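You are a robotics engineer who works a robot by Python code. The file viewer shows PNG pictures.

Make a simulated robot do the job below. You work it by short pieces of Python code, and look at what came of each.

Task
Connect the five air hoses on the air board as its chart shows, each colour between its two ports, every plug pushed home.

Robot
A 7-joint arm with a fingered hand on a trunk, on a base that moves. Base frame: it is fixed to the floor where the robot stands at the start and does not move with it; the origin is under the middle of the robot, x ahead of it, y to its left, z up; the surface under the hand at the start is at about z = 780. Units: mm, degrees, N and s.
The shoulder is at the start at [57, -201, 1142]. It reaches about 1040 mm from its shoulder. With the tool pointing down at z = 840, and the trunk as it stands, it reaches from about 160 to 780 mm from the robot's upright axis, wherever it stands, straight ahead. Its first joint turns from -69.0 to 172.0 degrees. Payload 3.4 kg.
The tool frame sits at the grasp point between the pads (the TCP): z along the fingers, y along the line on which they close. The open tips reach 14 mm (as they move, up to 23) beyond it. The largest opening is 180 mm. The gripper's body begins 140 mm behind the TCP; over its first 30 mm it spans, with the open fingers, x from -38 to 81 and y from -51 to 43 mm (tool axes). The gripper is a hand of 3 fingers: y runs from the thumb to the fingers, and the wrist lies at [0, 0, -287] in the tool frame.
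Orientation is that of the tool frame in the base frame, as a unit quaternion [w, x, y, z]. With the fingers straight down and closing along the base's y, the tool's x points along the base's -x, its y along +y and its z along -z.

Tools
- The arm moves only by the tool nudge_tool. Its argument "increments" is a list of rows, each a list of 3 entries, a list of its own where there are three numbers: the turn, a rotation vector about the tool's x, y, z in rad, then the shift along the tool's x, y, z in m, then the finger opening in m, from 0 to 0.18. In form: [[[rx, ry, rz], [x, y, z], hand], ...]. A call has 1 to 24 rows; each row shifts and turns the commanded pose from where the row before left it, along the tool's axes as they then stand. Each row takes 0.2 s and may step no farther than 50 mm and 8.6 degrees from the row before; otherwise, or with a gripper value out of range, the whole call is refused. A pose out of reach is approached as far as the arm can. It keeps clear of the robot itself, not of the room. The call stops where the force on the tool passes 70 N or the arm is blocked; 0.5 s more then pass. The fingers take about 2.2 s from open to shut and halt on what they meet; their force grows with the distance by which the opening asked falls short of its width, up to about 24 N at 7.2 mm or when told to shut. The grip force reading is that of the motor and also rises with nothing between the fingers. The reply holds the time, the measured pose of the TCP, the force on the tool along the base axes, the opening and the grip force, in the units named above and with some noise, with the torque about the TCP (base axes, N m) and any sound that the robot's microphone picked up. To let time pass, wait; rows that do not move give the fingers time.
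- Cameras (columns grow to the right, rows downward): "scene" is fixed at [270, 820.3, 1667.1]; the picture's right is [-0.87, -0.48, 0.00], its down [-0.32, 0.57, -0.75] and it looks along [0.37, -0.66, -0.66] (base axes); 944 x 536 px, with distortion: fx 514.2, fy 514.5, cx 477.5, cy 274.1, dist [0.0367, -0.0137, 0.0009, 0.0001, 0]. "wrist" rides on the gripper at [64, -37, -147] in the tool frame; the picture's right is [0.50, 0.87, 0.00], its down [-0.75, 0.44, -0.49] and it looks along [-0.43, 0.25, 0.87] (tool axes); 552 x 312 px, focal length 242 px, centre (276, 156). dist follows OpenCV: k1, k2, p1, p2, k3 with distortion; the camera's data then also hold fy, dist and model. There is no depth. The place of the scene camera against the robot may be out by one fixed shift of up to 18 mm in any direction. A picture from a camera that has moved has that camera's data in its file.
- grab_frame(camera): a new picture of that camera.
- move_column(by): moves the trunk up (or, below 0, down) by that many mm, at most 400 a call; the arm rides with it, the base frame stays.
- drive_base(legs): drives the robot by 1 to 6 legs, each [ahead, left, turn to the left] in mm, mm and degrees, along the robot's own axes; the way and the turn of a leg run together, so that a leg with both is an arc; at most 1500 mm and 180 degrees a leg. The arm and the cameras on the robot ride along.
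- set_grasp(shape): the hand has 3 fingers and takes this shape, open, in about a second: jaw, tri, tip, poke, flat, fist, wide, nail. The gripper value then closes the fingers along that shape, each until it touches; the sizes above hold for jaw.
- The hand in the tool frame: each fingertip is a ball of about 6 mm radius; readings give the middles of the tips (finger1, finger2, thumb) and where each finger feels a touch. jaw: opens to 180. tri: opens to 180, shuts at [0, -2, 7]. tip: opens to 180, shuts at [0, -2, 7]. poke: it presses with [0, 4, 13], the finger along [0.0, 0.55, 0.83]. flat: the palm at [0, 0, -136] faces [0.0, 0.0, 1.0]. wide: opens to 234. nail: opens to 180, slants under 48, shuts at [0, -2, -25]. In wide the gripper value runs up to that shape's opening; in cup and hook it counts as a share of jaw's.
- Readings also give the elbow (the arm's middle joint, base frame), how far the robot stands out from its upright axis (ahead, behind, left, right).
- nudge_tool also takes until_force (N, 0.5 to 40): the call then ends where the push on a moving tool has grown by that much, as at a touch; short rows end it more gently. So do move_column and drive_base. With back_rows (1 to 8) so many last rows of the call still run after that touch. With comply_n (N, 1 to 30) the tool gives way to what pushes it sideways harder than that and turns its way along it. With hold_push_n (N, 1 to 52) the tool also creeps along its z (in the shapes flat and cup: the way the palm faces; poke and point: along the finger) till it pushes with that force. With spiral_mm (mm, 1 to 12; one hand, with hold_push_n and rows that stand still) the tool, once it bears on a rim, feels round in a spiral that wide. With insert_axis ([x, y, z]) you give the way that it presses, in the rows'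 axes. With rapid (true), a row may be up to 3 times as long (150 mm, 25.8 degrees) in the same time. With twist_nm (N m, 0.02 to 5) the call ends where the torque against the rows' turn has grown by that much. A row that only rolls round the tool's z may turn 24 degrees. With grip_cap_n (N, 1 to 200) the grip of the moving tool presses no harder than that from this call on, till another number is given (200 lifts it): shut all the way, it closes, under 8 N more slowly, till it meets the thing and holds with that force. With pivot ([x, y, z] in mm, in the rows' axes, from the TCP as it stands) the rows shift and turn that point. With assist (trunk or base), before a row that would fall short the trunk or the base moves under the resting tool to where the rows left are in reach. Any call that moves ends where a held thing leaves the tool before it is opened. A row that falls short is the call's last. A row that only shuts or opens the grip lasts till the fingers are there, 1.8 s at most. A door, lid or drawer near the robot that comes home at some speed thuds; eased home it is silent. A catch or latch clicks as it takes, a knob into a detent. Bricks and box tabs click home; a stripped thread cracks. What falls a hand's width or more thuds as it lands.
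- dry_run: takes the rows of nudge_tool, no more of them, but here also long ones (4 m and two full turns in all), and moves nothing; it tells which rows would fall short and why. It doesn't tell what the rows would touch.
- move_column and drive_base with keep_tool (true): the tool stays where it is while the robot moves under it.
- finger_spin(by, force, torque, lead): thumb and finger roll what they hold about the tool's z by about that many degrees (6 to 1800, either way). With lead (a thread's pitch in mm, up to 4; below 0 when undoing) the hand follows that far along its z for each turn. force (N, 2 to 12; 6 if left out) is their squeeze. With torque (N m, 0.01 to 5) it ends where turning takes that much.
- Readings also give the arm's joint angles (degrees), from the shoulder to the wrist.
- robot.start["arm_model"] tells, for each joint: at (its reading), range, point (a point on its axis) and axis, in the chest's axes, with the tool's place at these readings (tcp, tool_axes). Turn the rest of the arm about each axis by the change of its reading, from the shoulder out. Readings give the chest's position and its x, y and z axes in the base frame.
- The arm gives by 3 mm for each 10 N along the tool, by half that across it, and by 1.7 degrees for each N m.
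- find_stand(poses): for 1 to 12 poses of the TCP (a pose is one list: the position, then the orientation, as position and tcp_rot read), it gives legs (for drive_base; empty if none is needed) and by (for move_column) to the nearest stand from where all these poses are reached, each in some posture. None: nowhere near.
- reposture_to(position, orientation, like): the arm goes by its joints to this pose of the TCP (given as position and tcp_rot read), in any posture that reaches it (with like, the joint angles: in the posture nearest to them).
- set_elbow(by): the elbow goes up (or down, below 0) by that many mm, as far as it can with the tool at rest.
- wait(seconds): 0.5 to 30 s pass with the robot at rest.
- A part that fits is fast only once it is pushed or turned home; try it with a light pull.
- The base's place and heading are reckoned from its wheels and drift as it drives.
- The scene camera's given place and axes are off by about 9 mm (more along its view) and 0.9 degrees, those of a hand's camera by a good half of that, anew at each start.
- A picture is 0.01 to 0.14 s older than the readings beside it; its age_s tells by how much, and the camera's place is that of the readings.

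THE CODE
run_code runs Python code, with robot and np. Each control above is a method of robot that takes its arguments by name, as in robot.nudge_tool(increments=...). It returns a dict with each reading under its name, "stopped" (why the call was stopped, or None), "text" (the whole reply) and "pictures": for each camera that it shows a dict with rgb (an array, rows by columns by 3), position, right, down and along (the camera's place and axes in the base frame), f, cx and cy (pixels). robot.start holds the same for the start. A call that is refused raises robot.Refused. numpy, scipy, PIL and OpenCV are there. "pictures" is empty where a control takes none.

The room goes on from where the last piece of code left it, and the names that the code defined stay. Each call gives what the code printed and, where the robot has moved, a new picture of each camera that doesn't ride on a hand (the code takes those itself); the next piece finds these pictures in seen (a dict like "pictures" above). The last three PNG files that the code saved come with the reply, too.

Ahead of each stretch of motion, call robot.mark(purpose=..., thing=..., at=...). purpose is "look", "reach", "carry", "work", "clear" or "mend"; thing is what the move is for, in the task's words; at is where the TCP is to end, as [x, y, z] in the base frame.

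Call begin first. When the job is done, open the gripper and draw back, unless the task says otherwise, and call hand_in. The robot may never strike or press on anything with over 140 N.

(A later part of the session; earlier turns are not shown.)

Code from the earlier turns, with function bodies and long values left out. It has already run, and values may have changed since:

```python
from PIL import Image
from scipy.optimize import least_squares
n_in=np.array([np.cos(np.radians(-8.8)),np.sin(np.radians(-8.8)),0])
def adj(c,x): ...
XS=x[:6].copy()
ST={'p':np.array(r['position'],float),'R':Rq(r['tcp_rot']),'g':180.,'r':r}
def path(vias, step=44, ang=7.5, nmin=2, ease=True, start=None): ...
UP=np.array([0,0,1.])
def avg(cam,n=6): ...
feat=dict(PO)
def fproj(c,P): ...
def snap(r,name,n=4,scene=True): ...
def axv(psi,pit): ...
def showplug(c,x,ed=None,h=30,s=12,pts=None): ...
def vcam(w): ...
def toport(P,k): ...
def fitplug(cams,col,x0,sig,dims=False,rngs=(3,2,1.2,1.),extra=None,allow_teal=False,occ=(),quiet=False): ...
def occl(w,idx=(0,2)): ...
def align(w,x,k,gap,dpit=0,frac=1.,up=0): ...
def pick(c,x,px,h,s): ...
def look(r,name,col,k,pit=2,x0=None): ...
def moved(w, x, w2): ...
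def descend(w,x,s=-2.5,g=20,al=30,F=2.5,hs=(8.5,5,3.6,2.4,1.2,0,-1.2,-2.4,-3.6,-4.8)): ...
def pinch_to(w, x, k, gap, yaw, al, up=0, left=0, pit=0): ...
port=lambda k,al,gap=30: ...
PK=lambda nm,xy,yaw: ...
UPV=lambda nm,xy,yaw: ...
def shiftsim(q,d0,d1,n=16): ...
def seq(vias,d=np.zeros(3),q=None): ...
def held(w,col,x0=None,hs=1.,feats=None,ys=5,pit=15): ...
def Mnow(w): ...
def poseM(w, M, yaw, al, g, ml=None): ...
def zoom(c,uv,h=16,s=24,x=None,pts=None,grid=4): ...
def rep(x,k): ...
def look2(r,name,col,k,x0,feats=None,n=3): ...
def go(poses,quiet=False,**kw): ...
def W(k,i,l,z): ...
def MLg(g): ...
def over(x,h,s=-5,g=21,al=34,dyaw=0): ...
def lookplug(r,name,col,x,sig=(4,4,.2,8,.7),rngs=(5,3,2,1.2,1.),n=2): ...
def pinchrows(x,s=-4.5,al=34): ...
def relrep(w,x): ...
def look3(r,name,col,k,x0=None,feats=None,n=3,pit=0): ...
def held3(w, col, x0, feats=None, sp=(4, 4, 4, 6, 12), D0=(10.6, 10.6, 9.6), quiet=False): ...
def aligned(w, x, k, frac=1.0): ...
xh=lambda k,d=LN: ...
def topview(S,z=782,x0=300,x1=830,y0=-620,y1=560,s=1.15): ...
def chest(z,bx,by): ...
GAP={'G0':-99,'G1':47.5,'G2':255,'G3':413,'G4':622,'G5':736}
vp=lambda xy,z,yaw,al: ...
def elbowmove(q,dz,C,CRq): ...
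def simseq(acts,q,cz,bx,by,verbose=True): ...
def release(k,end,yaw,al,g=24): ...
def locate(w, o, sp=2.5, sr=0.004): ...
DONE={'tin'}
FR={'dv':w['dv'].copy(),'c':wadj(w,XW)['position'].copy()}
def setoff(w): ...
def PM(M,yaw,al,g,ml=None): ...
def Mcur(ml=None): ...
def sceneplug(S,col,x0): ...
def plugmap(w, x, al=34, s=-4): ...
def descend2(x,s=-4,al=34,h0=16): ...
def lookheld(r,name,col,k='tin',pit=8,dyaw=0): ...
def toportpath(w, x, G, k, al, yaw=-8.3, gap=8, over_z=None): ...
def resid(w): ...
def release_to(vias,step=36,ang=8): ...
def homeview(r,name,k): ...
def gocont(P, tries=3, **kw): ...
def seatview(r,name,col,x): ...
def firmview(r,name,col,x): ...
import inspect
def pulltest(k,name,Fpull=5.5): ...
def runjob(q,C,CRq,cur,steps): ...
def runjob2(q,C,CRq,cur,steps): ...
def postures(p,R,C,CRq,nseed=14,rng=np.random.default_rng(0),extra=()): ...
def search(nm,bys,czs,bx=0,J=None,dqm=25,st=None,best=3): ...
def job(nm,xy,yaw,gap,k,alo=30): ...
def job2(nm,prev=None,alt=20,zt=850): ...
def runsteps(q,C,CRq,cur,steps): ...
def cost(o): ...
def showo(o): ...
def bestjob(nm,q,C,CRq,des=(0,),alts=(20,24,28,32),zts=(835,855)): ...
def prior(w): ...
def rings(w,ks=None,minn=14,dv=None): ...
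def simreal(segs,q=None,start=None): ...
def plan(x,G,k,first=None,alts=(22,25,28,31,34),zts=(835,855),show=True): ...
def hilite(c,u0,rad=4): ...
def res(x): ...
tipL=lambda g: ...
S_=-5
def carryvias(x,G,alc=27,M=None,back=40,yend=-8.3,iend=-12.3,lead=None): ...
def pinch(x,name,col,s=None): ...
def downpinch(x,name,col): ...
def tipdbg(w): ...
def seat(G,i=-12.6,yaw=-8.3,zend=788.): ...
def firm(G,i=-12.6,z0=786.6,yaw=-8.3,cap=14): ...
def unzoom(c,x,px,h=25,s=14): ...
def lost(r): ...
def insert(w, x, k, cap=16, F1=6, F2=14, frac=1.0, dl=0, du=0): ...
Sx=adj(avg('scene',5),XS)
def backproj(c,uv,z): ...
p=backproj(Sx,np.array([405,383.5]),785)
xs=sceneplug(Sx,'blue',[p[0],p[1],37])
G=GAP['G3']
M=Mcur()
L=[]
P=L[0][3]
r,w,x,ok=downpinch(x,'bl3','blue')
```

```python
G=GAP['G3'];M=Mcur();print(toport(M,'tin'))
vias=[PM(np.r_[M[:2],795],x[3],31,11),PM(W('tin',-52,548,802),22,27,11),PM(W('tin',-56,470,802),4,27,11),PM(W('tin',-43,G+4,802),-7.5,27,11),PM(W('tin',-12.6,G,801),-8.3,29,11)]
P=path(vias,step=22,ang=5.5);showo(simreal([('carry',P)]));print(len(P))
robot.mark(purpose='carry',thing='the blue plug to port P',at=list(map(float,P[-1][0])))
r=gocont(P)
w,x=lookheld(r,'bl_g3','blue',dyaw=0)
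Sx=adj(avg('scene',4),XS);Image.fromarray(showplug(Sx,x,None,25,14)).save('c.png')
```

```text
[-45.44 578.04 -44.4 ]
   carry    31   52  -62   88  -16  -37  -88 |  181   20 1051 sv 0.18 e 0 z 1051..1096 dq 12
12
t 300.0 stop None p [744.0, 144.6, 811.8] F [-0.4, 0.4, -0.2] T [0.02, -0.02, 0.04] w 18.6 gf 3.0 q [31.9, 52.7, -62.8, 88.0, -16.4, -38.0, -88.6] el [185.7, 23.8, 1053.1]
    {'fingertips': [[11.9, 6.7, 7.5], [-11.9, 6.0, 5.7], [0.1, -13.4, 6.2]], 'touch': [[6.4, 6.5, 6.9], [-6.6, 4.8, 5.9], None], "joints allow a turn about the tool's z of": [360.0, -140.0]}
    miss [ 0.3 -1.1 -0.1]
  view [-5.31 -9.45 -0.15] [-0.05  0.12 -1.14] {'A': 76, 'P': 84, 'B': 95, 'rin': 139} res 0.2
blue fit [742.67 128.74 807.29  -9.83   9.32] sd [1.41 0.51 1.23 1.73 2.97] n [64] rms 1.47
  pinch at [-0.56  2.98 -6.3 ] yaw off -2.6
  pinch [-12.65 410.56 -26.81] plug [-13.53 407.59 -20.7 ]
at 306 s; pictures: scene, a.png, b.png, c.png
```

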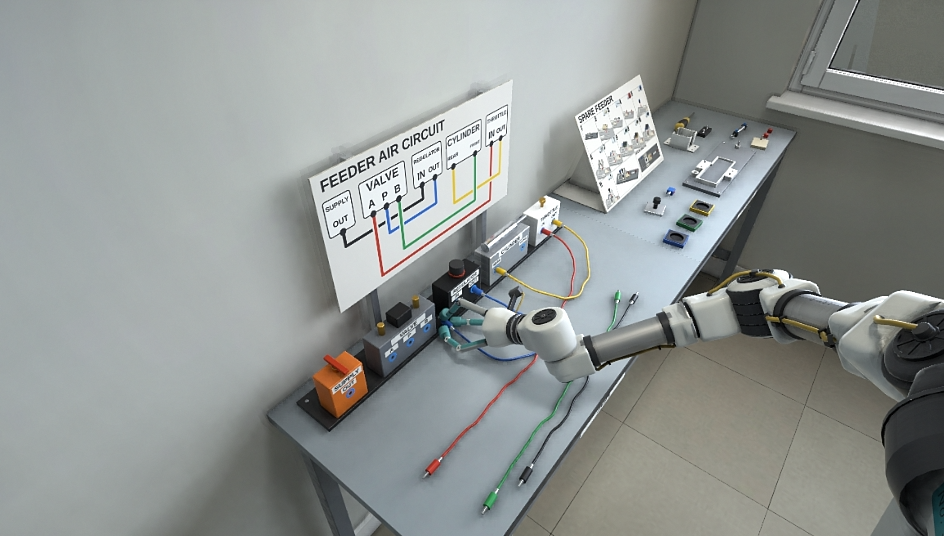

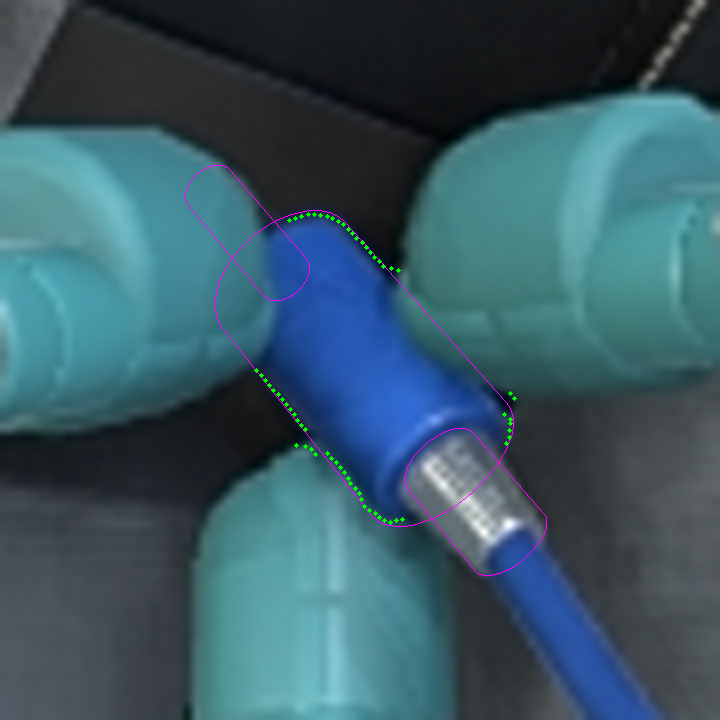

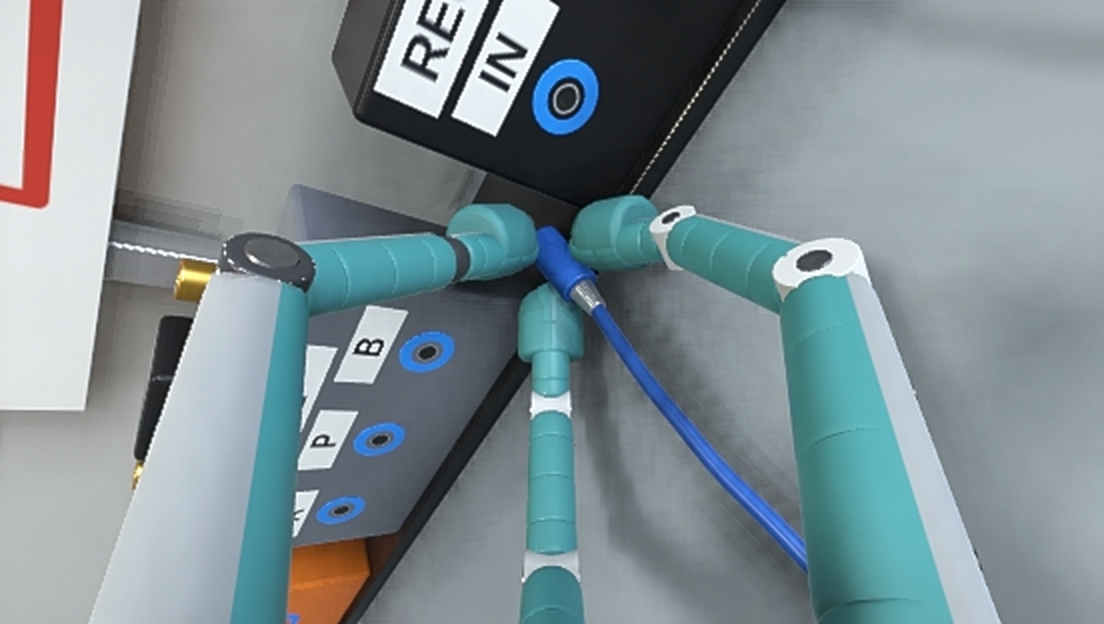

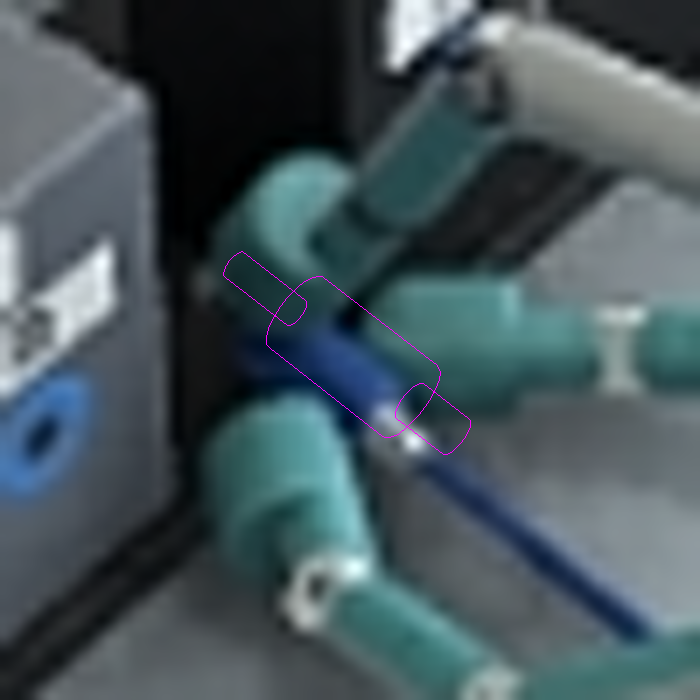

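```python
G=412.
r=seat(G,i=-12.4,yaw=-8.3,zend=787.6)
w=snap(r,'bl_s3',n=2,scene=False);locate(w,rings(w));c=vcam(w);Sx=adj(avg('scene',4),XS);print(tipdbg(w))
x,ed=fitplug([c],'blue',np.r_[W('tin',-8.5,G,795.8),-8,6],[3,3,.2,4,5],occ=occl(w),allow_teal=True,rngs=(2,1.2,1));relrep(w,x)
Image.fromarray(np.hstack([showplug(c,x,ed[0],35,10),showplug(Sx,x,None,25,14)])).save('a.png')
```

```text
t 307.5 stop None p [744.4, 146.7, 799.8] F [-0.1, 0.5, 2.6] T [0.03, -0.01, 0.03] w 18.7 gf 2.4 q [33.1, 52.0, -64.2, 86.9, -13.4, -38.0, -90.4] el [188.9, 24.9, 1053.1]
    {'fingertips': [[11.9, 6.7, 7.5], [-11.0, 5.1, 5.6], [0.4, -15.4, 6.4]], 'touch': [[5.8, 3.7, 6.6], [-7.3, 3.7, 4.9], [0.6, -11.1, 9.7]], "joints allow a turn about the tool's z of": [360.0, -140.0]}
    miss [-0.  -0.3  1.3]
  view [ -5.11 -10.94  -0.69] [-0.13  0.14 -1.29] {'A': 66, 'P': 90, 'B': 102, 'rin': 153} res 0.3
[array([-12.6, 400.8, -40.1]), array([-13.4, 423.7, -37.9]), array([ -2.1, 412.4, -20.6])]
blue fit [745.86 131.96 796.18 -14.11  13.53] sd [0.56 0.2  0.51 1.4  2.63] n [74] rms 0.77
  tips in plug frame [[-2.6, -10.5, -7.9], [-5.1, 12.2, -5.0], [10.9, 2.1, 8.9]]
at 308 s; pictures: scene, a.png
```

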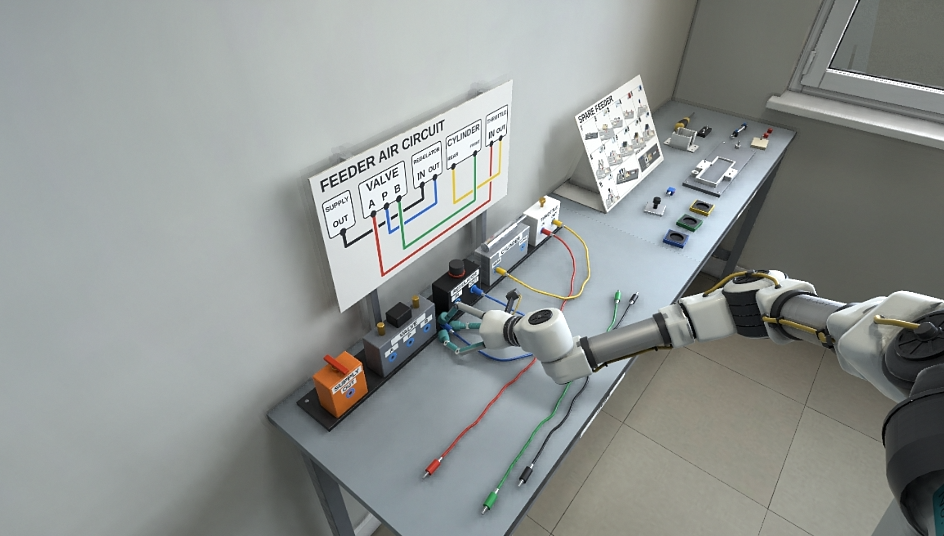

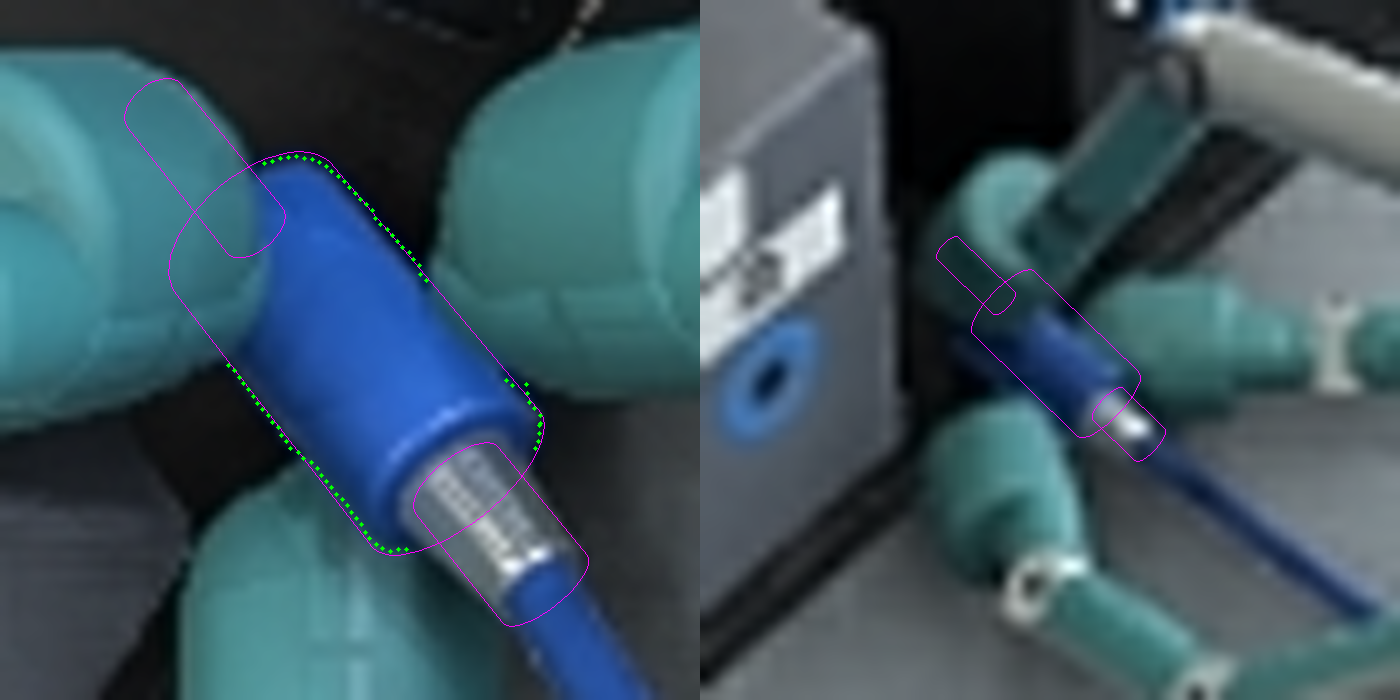

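```python
def firm(G,i=-12.6,z0=787.,yaw=-8.3,cap=11):
    return gocont([PM(W('tin',i,G,z0),yaw,31,6),PM(W('tin',i,G,z0+1),yaw,31,0),PM(W('tin',i,G,790),yaw,30,0),PM(W('tin',i-.3,G,793),yaw,27,0)],grip_cap_n=cap)
r=firm(G,i=-12.4,yaw=-8.3)
w,x=firmview(r,'bl_f3','blue',x)
Sx=adj(avg('scene',4),XS);Image.fromarray(showplug(Sx,x,None,25,14)).save('b.png')
```

```text
t 309.1 stop None p [744.3, 146.9, 803.0] F [0.2, 0.8, -0.1] T [-0.02, 0.0, -0.02] w 18.0 gf 10.4 q [29.8, 51.0, -61.0, 85.4, -22.1, -36.5, -85.2] el [180.2, 32.8, 1042.1]
    {'fingertips': [[9.7, 5.7, 6.2], [-10.3, 4.1, 6.1], [0.0, -10.3, 4.7]], 'touch': [[6.6, 3.2, 5.2], [-6.4, 3.3, 4.2], [-0.2, -7.2, 6.4]], "joints allow a turn about the tool's z of": [360.0, -140.0]}
    miss [ 0.7 -0.2 -0.6]
  view [-5.96 -9.84 -0.33] [-0.09  0.14 -1.26] {'A': 72, 'P': 88, 'B': 100, 'rin': 149} res 0.1
blue fit [746.68 132.13 798.42 -14.51   7.52] sd [0.75 0.26 0.59 1.27 2.04] n [48] rms 1.13
  tips in plug frame [[-2.7, -9.1, -4.9], [-4.1, 10.8, -3.3], [4.0, 1.2, 9.2]]
   [-10.05 411.53 -29.57]
at 309 s; pictures: scene, a.png, b.png
```

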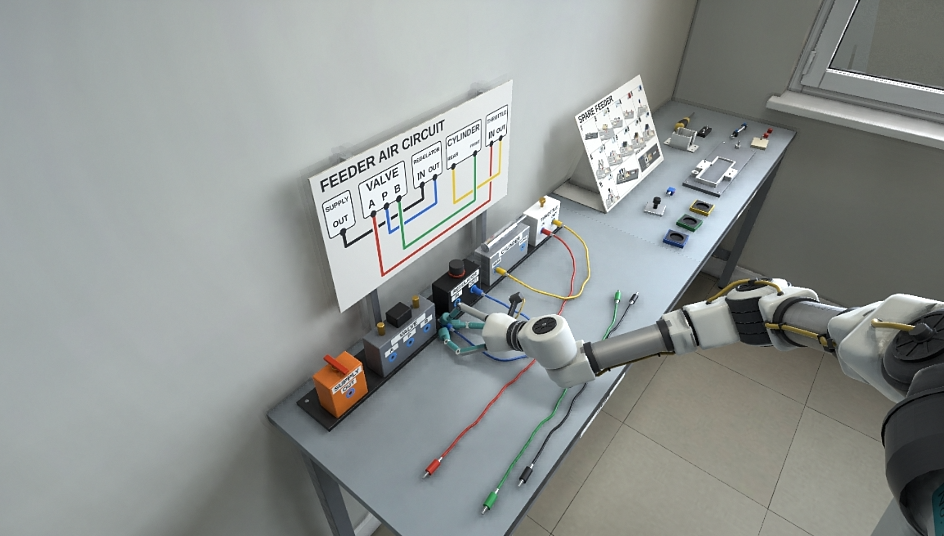

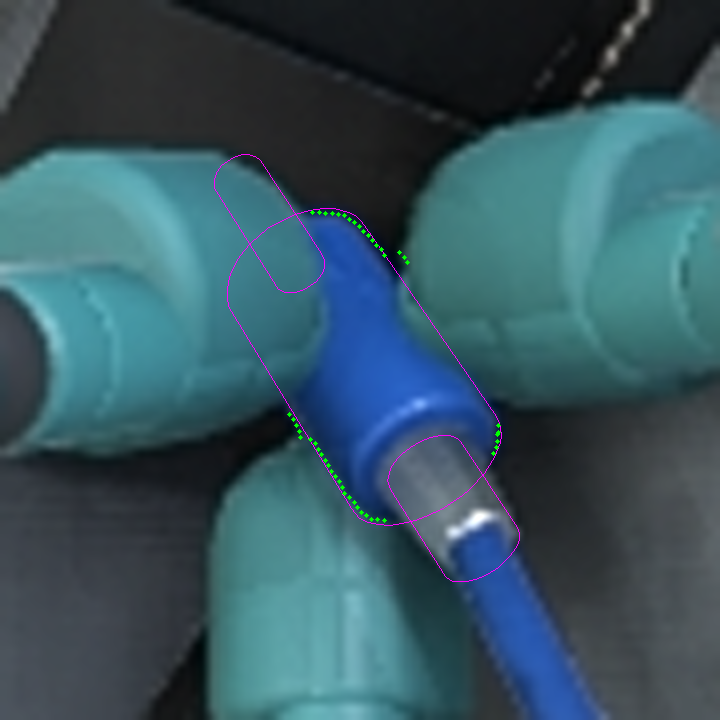

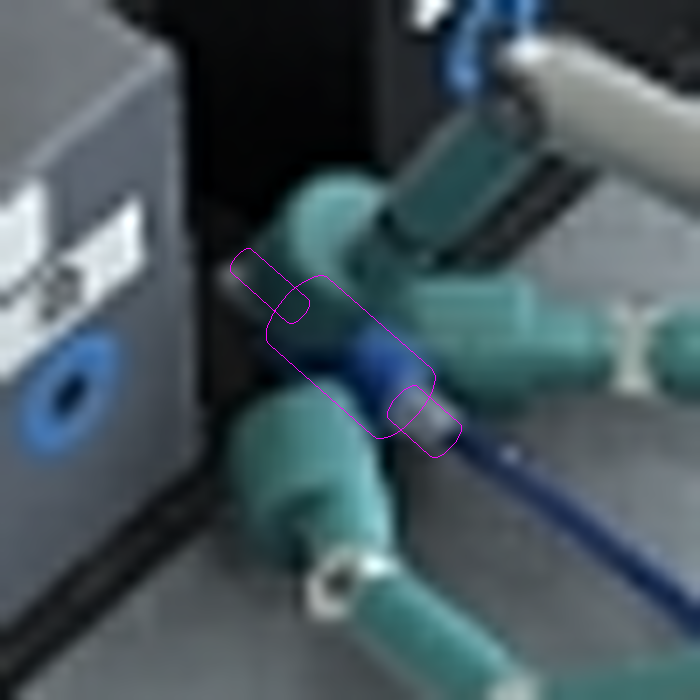

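```python
x[3]=-12.5;x[4]=4;k='P'
P=path(toportpath(w,x,G,k,28,-6),step=20,ang=5);showo(simreal([('port',P)]))
robot.mark(purpose='carry',thing='the blue plug to port P',at=list(map(float,P[-1][0])))
r=gocont(P)
w,x=look3(r,'bl_t3','blue',k,x0=np.r_[W(k,-34,0,828),-8.5,0],n=4)
```

```text
port     33   46  -65   95  -16  -49  -92 |  203   52 1028 sv 0.26 e 0 z 1029..1055 dq 5
t 311.1 stop None p [732.2, 253.4, 834.0] F [0.6, 0.5, -0.5] T [-0.03, -0.02, 0.02] w 17.5 gf 11.0 q [33.2, 46.3, -65.3, 96.0, -17.1, -49.9, -92.3] el [202.4, 54.5, 1030.0]
    {'fingertips': [[9.7, 5.7, 6.2], [-10.2, 5.0, 6.5], [0.0, -10.3, 4.7]], 'touch': [[6.9, 4.0, 5.2], [-6.3, 4.7, 5.0], [0.0, -7.0, 5.9]], "joints allow a turn about the tool's z of": [360.0, -130.0]}
    miss [-0.4 -1.9  0.7]
  view [-3.24 -9.78 -0.94] [ 0.03  0.13 -1.15] {'sup': 65, 'A': 64, 'P': 58, 'B': 117} res 0.1
blue fit [738.09 241.51 827.11 -10.38   6.82] sd [0.67 0.27 0.57 1.17 2.1 ] n [47] rms 0.5
  tips in plug frame [[-3.7, -9.5, -3.7], [-4.5, 10.4, -3.0], [3.5, 0.6, 10.4]]
  tip (in,left,up) [-8.26 -0.04  2.25] yaw -2.1 pitch 6.8
at 311 s; pictures: scene, a.png, b.png
```

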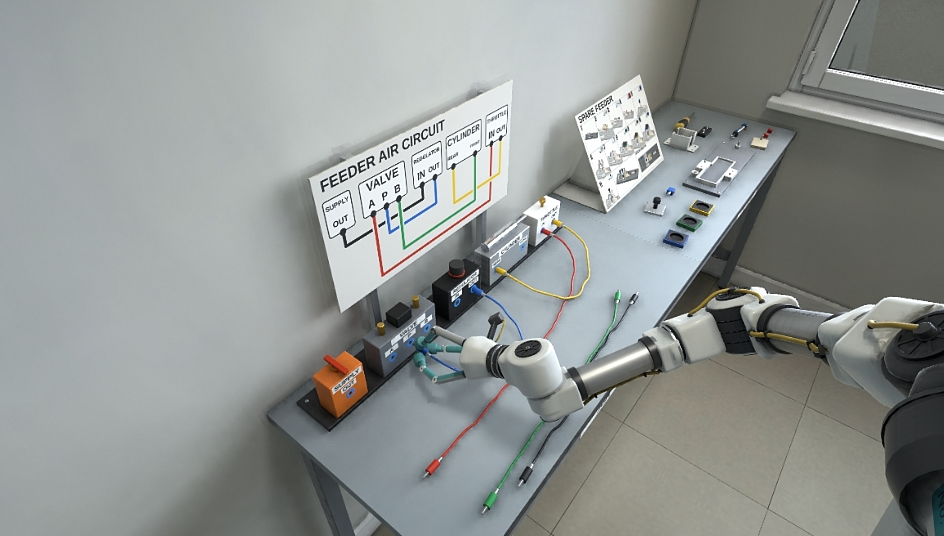

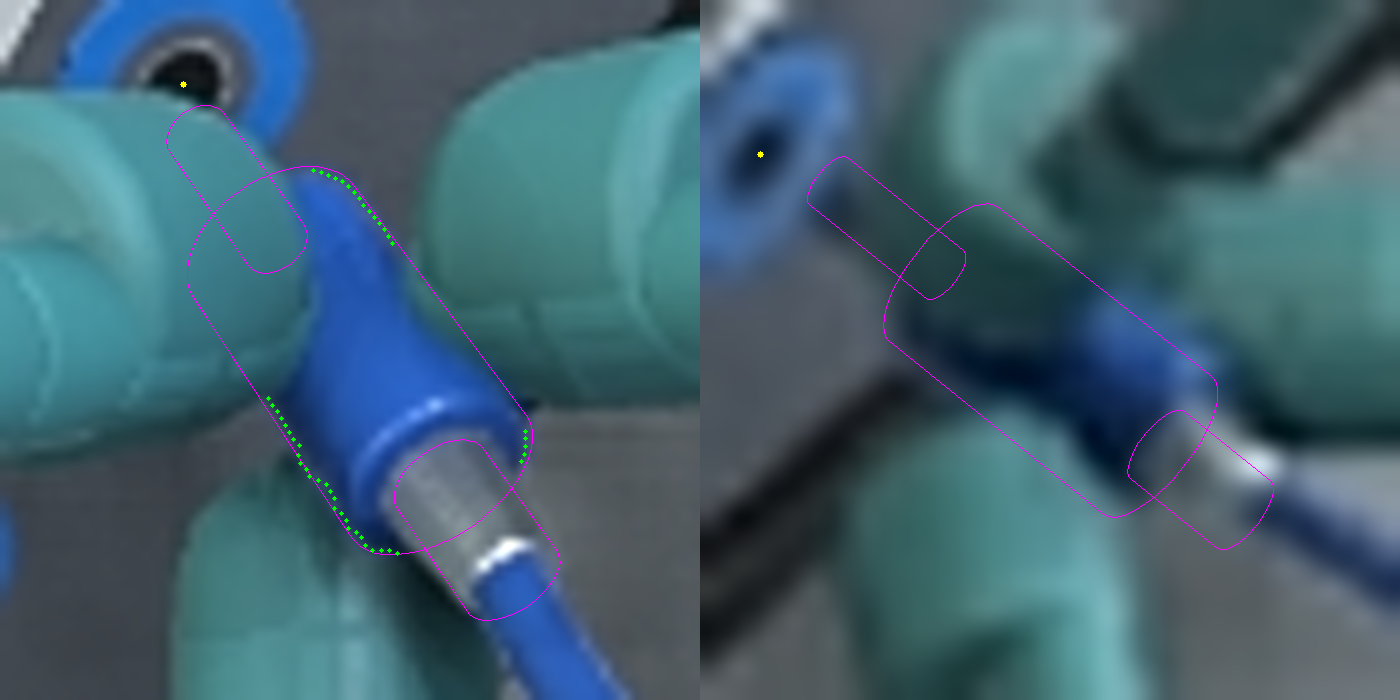

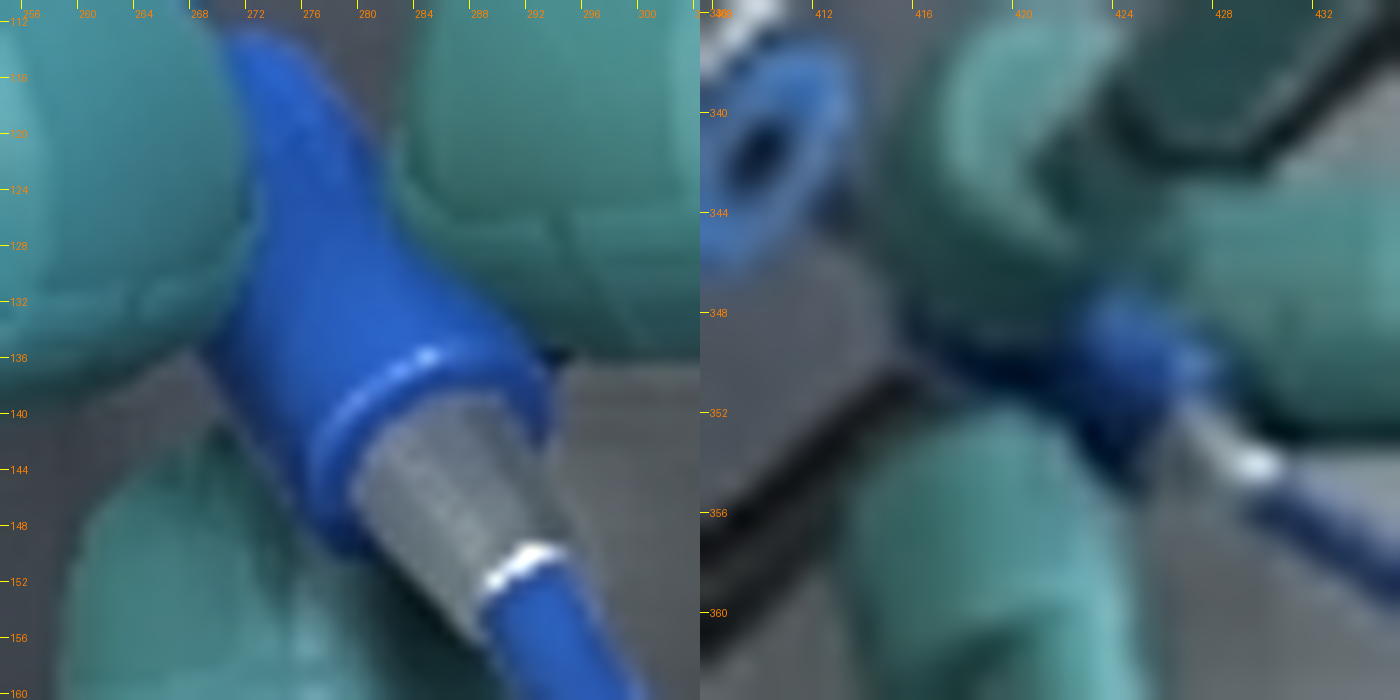

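```python
S=w['S'];c=vcam(w)
fe=[(S,26.3,np.array([411.9,343.0]),.6),(S,-22.5,np.array([430.1,355.0]),.4)]
x,ed=held3(w,'blue',x,feats=fe);rep(x,k)
Image.fromarray(np.hstack([showplug(c,x,ed[0],35,10,pts=feat[k]),showplug(S,x,None,14,25,pts=feat[k])])).save('b.png')
```

```text
blue fit [737.46 241.23 827.64  -8.9    4.44] sd [0.59 0.24 0.51 0.88 1.58] n [46] rms 0.57
  tips in plug frame [[-3.2, -9.1, -4.4], [-3.6, 10.8, -3.8], [3.6, 0.9, 10.0]]
  tip (in,left,up) [-8.72  0.26  1.69] yaw -0.6 pitch 4.4
at 311 s; pictures: b.png
```

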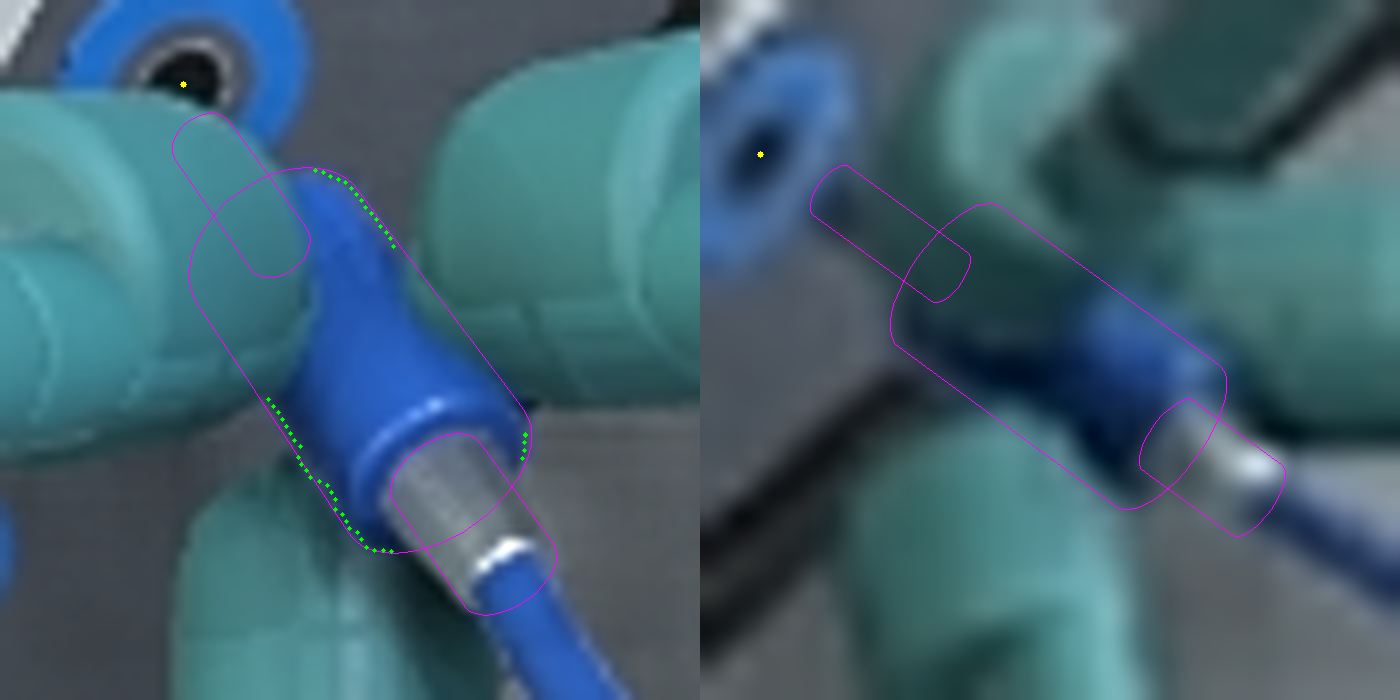

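```python
r=insert(w,x,k,cap=15,frac=.6)
w=homeview(r,'bl_i3',k)
```

```text
t 312.9 stop None p [745.2, 251.9, 833.8] F [-4.3, 0.7, 0.9] T [-0.05, -0.04, -0.04] w 16.6 gf 11.0 q [36.6, 46.1, -66.4, 94.9, -10.1, -49.5, -96.5] el [213.3, 56.9, 1038.8]
    {'fingertips': [[10.3, 7.1, 6.1], [-9.8, 6.1, 5.7], [-0.2, -9.3, 5.3]], 'touch': [[7.0, 6.6, 5.4], [-7.3, 4.9, 4.3], [0.3, -6.9, 6.5]], "joints allow a turn about the tool's z of": [360.0, -130.0]}
    miss [-4.  -0.5  0.7]
t 315.4 stop stopped in row 9: the force on the tool changed by as much as was asked; the commanded pose now lies on the row's line, as far along as the tool got p [756.6, 250.7, 834.3] F [-5.9, -0.4, 3.6] T [-0.02, -0.01, -0.02] w 18.6 gf 15.3 q [37.7, 45.1, -66.5, 92.7, -9.4, -48.4, -97.2] el [223.2, 62.7, 1037.1]
    {'fingertips': [[9.7, 6.9, 5.7], [-10.3, 4.5, 5.2], [-0.2, -8.1, 3.6]], 'touch': [[7.3, 5.1, 4.8], [-7.1, 3.8, 4.3], [0.3, -6.2, 7.3]], "joints allow a turn about the tool's z of": [360.0, -130.0], 'heard': 'snap', 'stopped in row 9': "the force on the tool changed by as much as was asked; the commanded pose now lies on the row's line, as far along as the tool got"}
    miss [-10.4   0.9   0.2]
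  view [ -3.14 -11.04  -0.66] [ 0.02  0.12 -1.15] {'sup': 57, 'A': 85, 'P': 18, 'B': 124} res 0.3
  fingers at [-9.12  1.21  3.22]
at 315 s; pictures: scene, a.png
```

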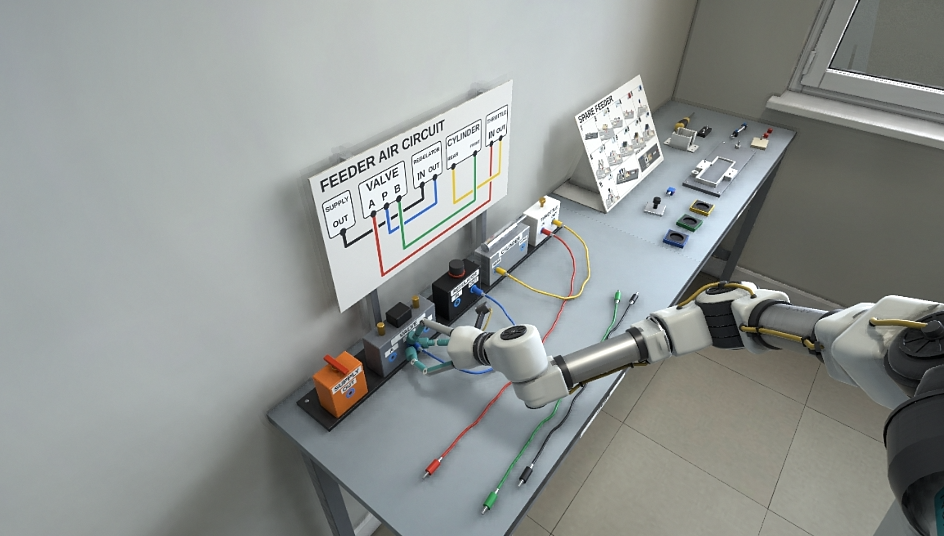

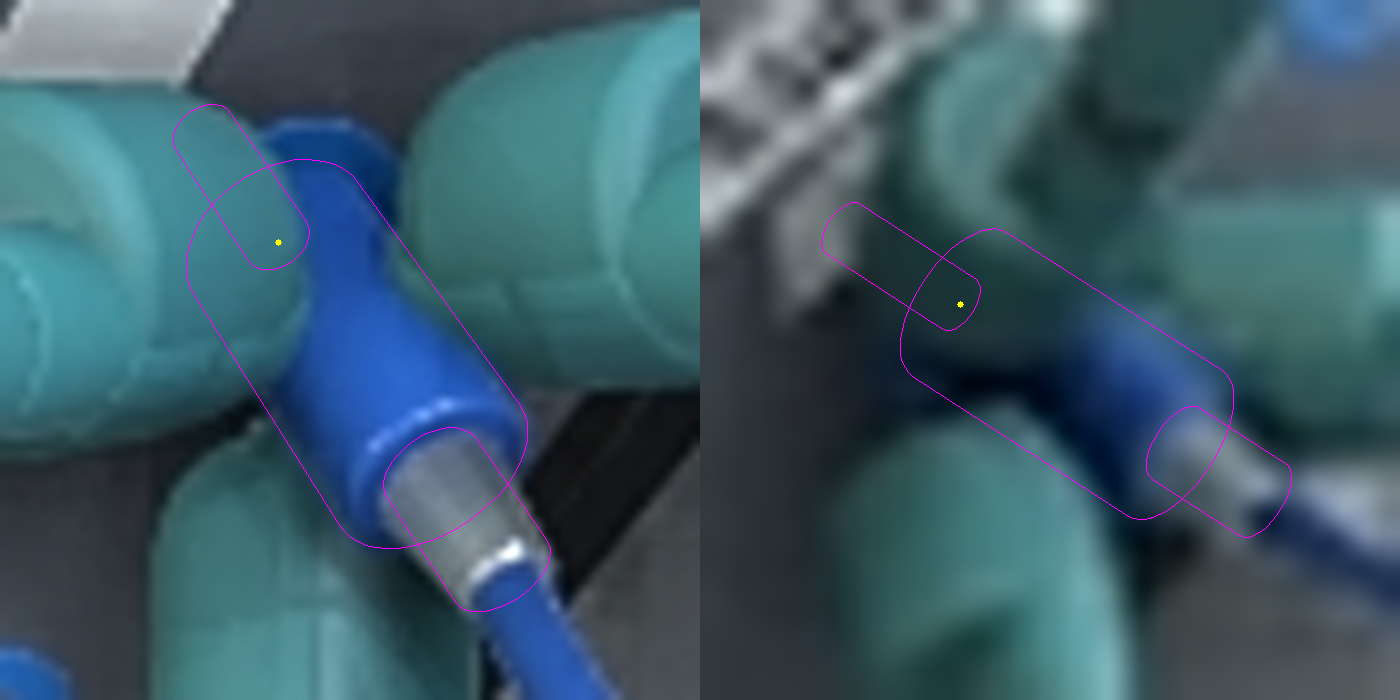

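```python
r,w=pulltest(k,'bl_pull')
Sx=adj(avg('scene',4),XS)
xs=sceneplug(Sx,'red',[589,428,83])
Image.fromarray(topview(Sx)).save('b.png')
```

```text
t 317.3 stop None p [754.9, 251.6, 834.4] F [10.3, -1.3, 1.2] T [0.0, -0.05, 0.01] w 17.3 gf 15.3 q [37.0, 45.4, -66.2, 93.5, -10.5, -48.8, -96.4] el [219.0, 62.2, 1037.9]
    {'fingertips': [[9.9, 5.4, 5.6], [-9.6, 4.8, 6.7], [-0.9, -9.5, 3.8]], 'touch': [[7.0, 3.9, 4.9], [-7.5, 2.7, 4.9], [-0.6, -7.3, 7.0]], "joints allow a turn about the tool's z of": [360.0, -130.0]}
    miss [ 6.9 -1.1  0.3]
  pull 10.4
  view [ -2.3  -10.37   0.44] [ 0.08  0.08 -1.12] {'sup': 55, 'A': 85, 'P': 19, 'B': 123} res 0.4
  fingers at [-11.61   0.88   2.91]
red fit [588.76 428.53 785.    82.65   0.  ] sd [0.47 1.19 0.1  2.72 0.5 ] n [43] rms 0.06
at 317 s; pictures: scene, a.png, c.png, b.png
```

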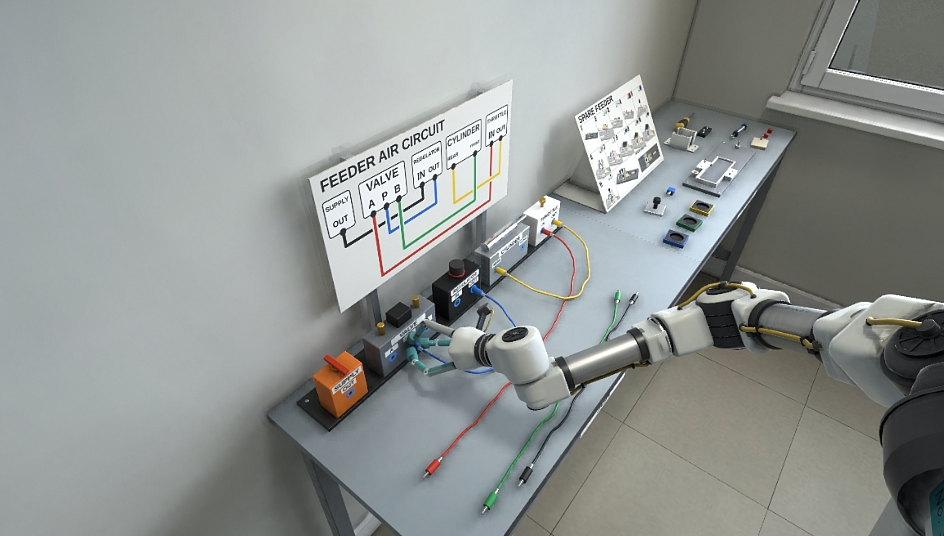

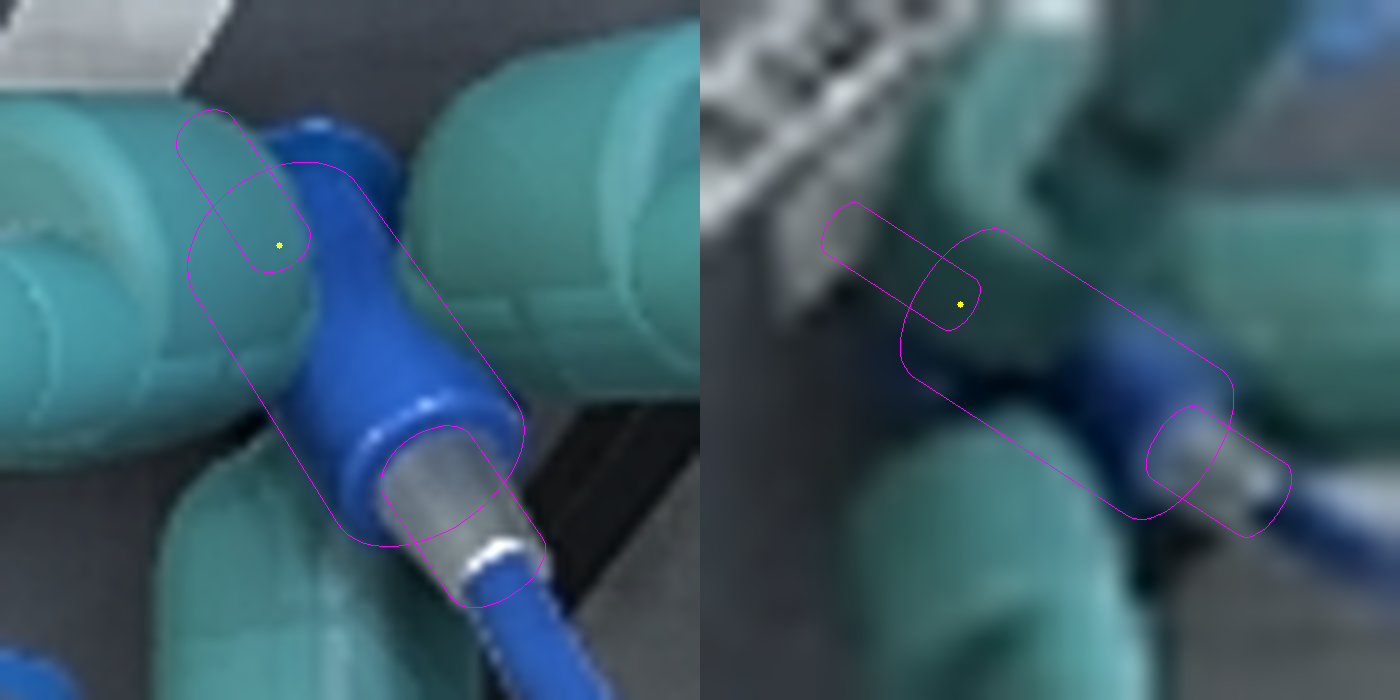

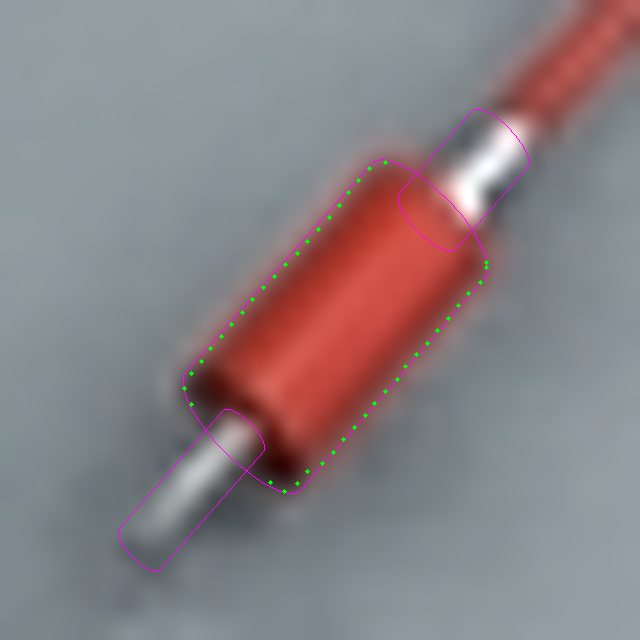

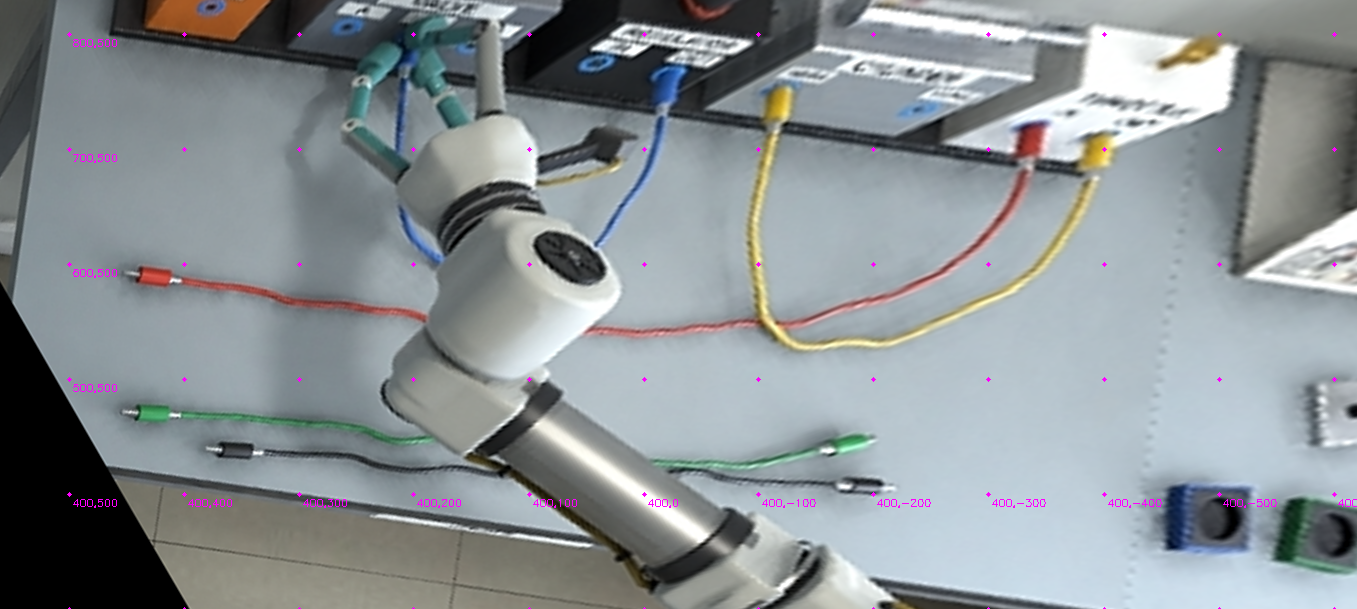

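```python
DONE.add('P')
def release_to(vias,step=36,ang=7.5):
    p0,R0=ST['p'].copy(),ST['R'].copy();F=np.array(ST['r']['contact_force'])@n_in;p1=p0+n_in*float(np.clip(F*.45,0,5))
    M=Mcur()+p1-p0;zz=R0[:,2];y0=np.degrees(np.arctan2(zz[1],zz[0])+FR['dv'][5]);a0=np.degrees(np.arcsin(-zz[2]))
    first=(p1,R0,20);sec=(p1-n_in*4+UP*4,R0,28)
    return [first,sec]+path([PM(M-n_in*15+UP*26,y0,a0,28)]+vias,step=step,ang=ang,start=sec)
def plan(x,carry,k,first,alts=(22,25,28,31,34),zts=(835,855),yport=-8.3):
    L=[];a=axv(x[3],0)
    for alt in alts:
        for zt in zts:
            vias=[PM(np.r_[(x[:3]-a*28)[:2],zt-4],x[3]-14*np.sign(x[3]),alt+(34-alt)*.3,21),over(x,22,S_)]
            P=release_to(first(alt,zt)+vias)
            P2=path([over(x,-1,S_)],start=P[-1]);P3=path(carry,start=P2[-1],step=24,ang=6)
            P4=path([PM(W(k,-40,0,826),yport,27,0),PM(W(k,-12,0,826),yport,27,0),PM(W(k,-30,0,856),yport,27,0)],start=P3[-1],step=30)
            o=simreal([('go',P),('pick',P2),('carry',P3),('port',P4)]);L.append((cost(o),alt,zt,o,P))
    L.sort(key=lambda a:a[0]);print([(round(a[0]),a[1],a[2]) for a in L]);showo(L[0][3])
    return L[0][4]
x=xs.copy();G=619.;k='A'
def redcarry(x): return [PM(np.r_[(x[:3]+axv(x[3],0)*S_)[:2],795],x[3],31,11),PM([612,418,802],66,27,11),PM([675,368,802],32,27,11),PM(W('tin',-42,G-6.5,802),10,27,11),PM(W('tin',-15,G,801),8,29,11)]
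P=plan(x,redcarry(x),k,lambda alt,zt:[PM(W('P',-75,45,max(zt,850)),12,(alt+30)/2,23)],yport=-13);print(len(P))
```

```text
[(20, 22, 835), (21, 22, 855), (23, 25, 835), (24, 25, 855), (26, 28, 835), (28, 28, 855), (31, 31, 835), (34, 31, 855), (40, 34, 835), (44, 34, 855)]
   go       58   49  -90   74  -35   44 -100 |  267   37 1115 sv 0.18 e 0 z 1035..1115 dq 9
   pick     56   48  -89   71  -34   45 -103 |  267   45 1102 sv 0.34 e 0 z 1103..1109 dq 1
   carry    40   39  -71   85  -14  -36  -98 |  244   92 1022 sv 0.19 e 0 z 1018..1099 dq 7
   port     37   36  -65   94  -16  -64  -94 |  241  105 1008 sv 0.31 e 0 z 999..1018 dq 9
17
at 317 s; pictures: none, as the robot has not moved
```

```python
robot.mark(purpose='clear',thing='let go of the blue plug in port P',at=list(map(float,P[4][0])))
robot.mark(purpose='clear',thing='let go of the blue plug in port P',at=list(map(float,P[-1][0])))
r=go(P)
w,x=lookplug(r,'rl_h','red',x,sig=(6,6,.2,8,.7),rngs=(7,5,3,2,1.2,1))
Image.fromarray(plugmap(w,x)).save('b.png')
```

```text
t 321.3 stop None p [587.1, 432.1, 819.9] F [0.6, 0.3, -0.4] T [0.0, 0.02, 0.01] w 21.0 gf 0.1 q [57.7, 49.9, -89.7, 74.8, -35.8, 45.3, -100.3] el [266.8, 39.5, 1113.6]
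    {'fingertips': [[14.8, 8.1, 7.2], [-15.1, 8.2, 7.3], [-0.5, -16.6, 8.0]], "joints allow a turn about the tool's z of": [310.0, -80.0]}
    miss [ 1.6  0.1 -0.4]
  no ports in view
red fit [589.37 428.34 785.41  80.7    0.68] sd [0.24 0.51 0.62 0.74 1.08] n [70] rms 0.91
  tips rel [-2.64 -1.28 22.05]
at 321 s; pictures: scene, a.png, b.png
```

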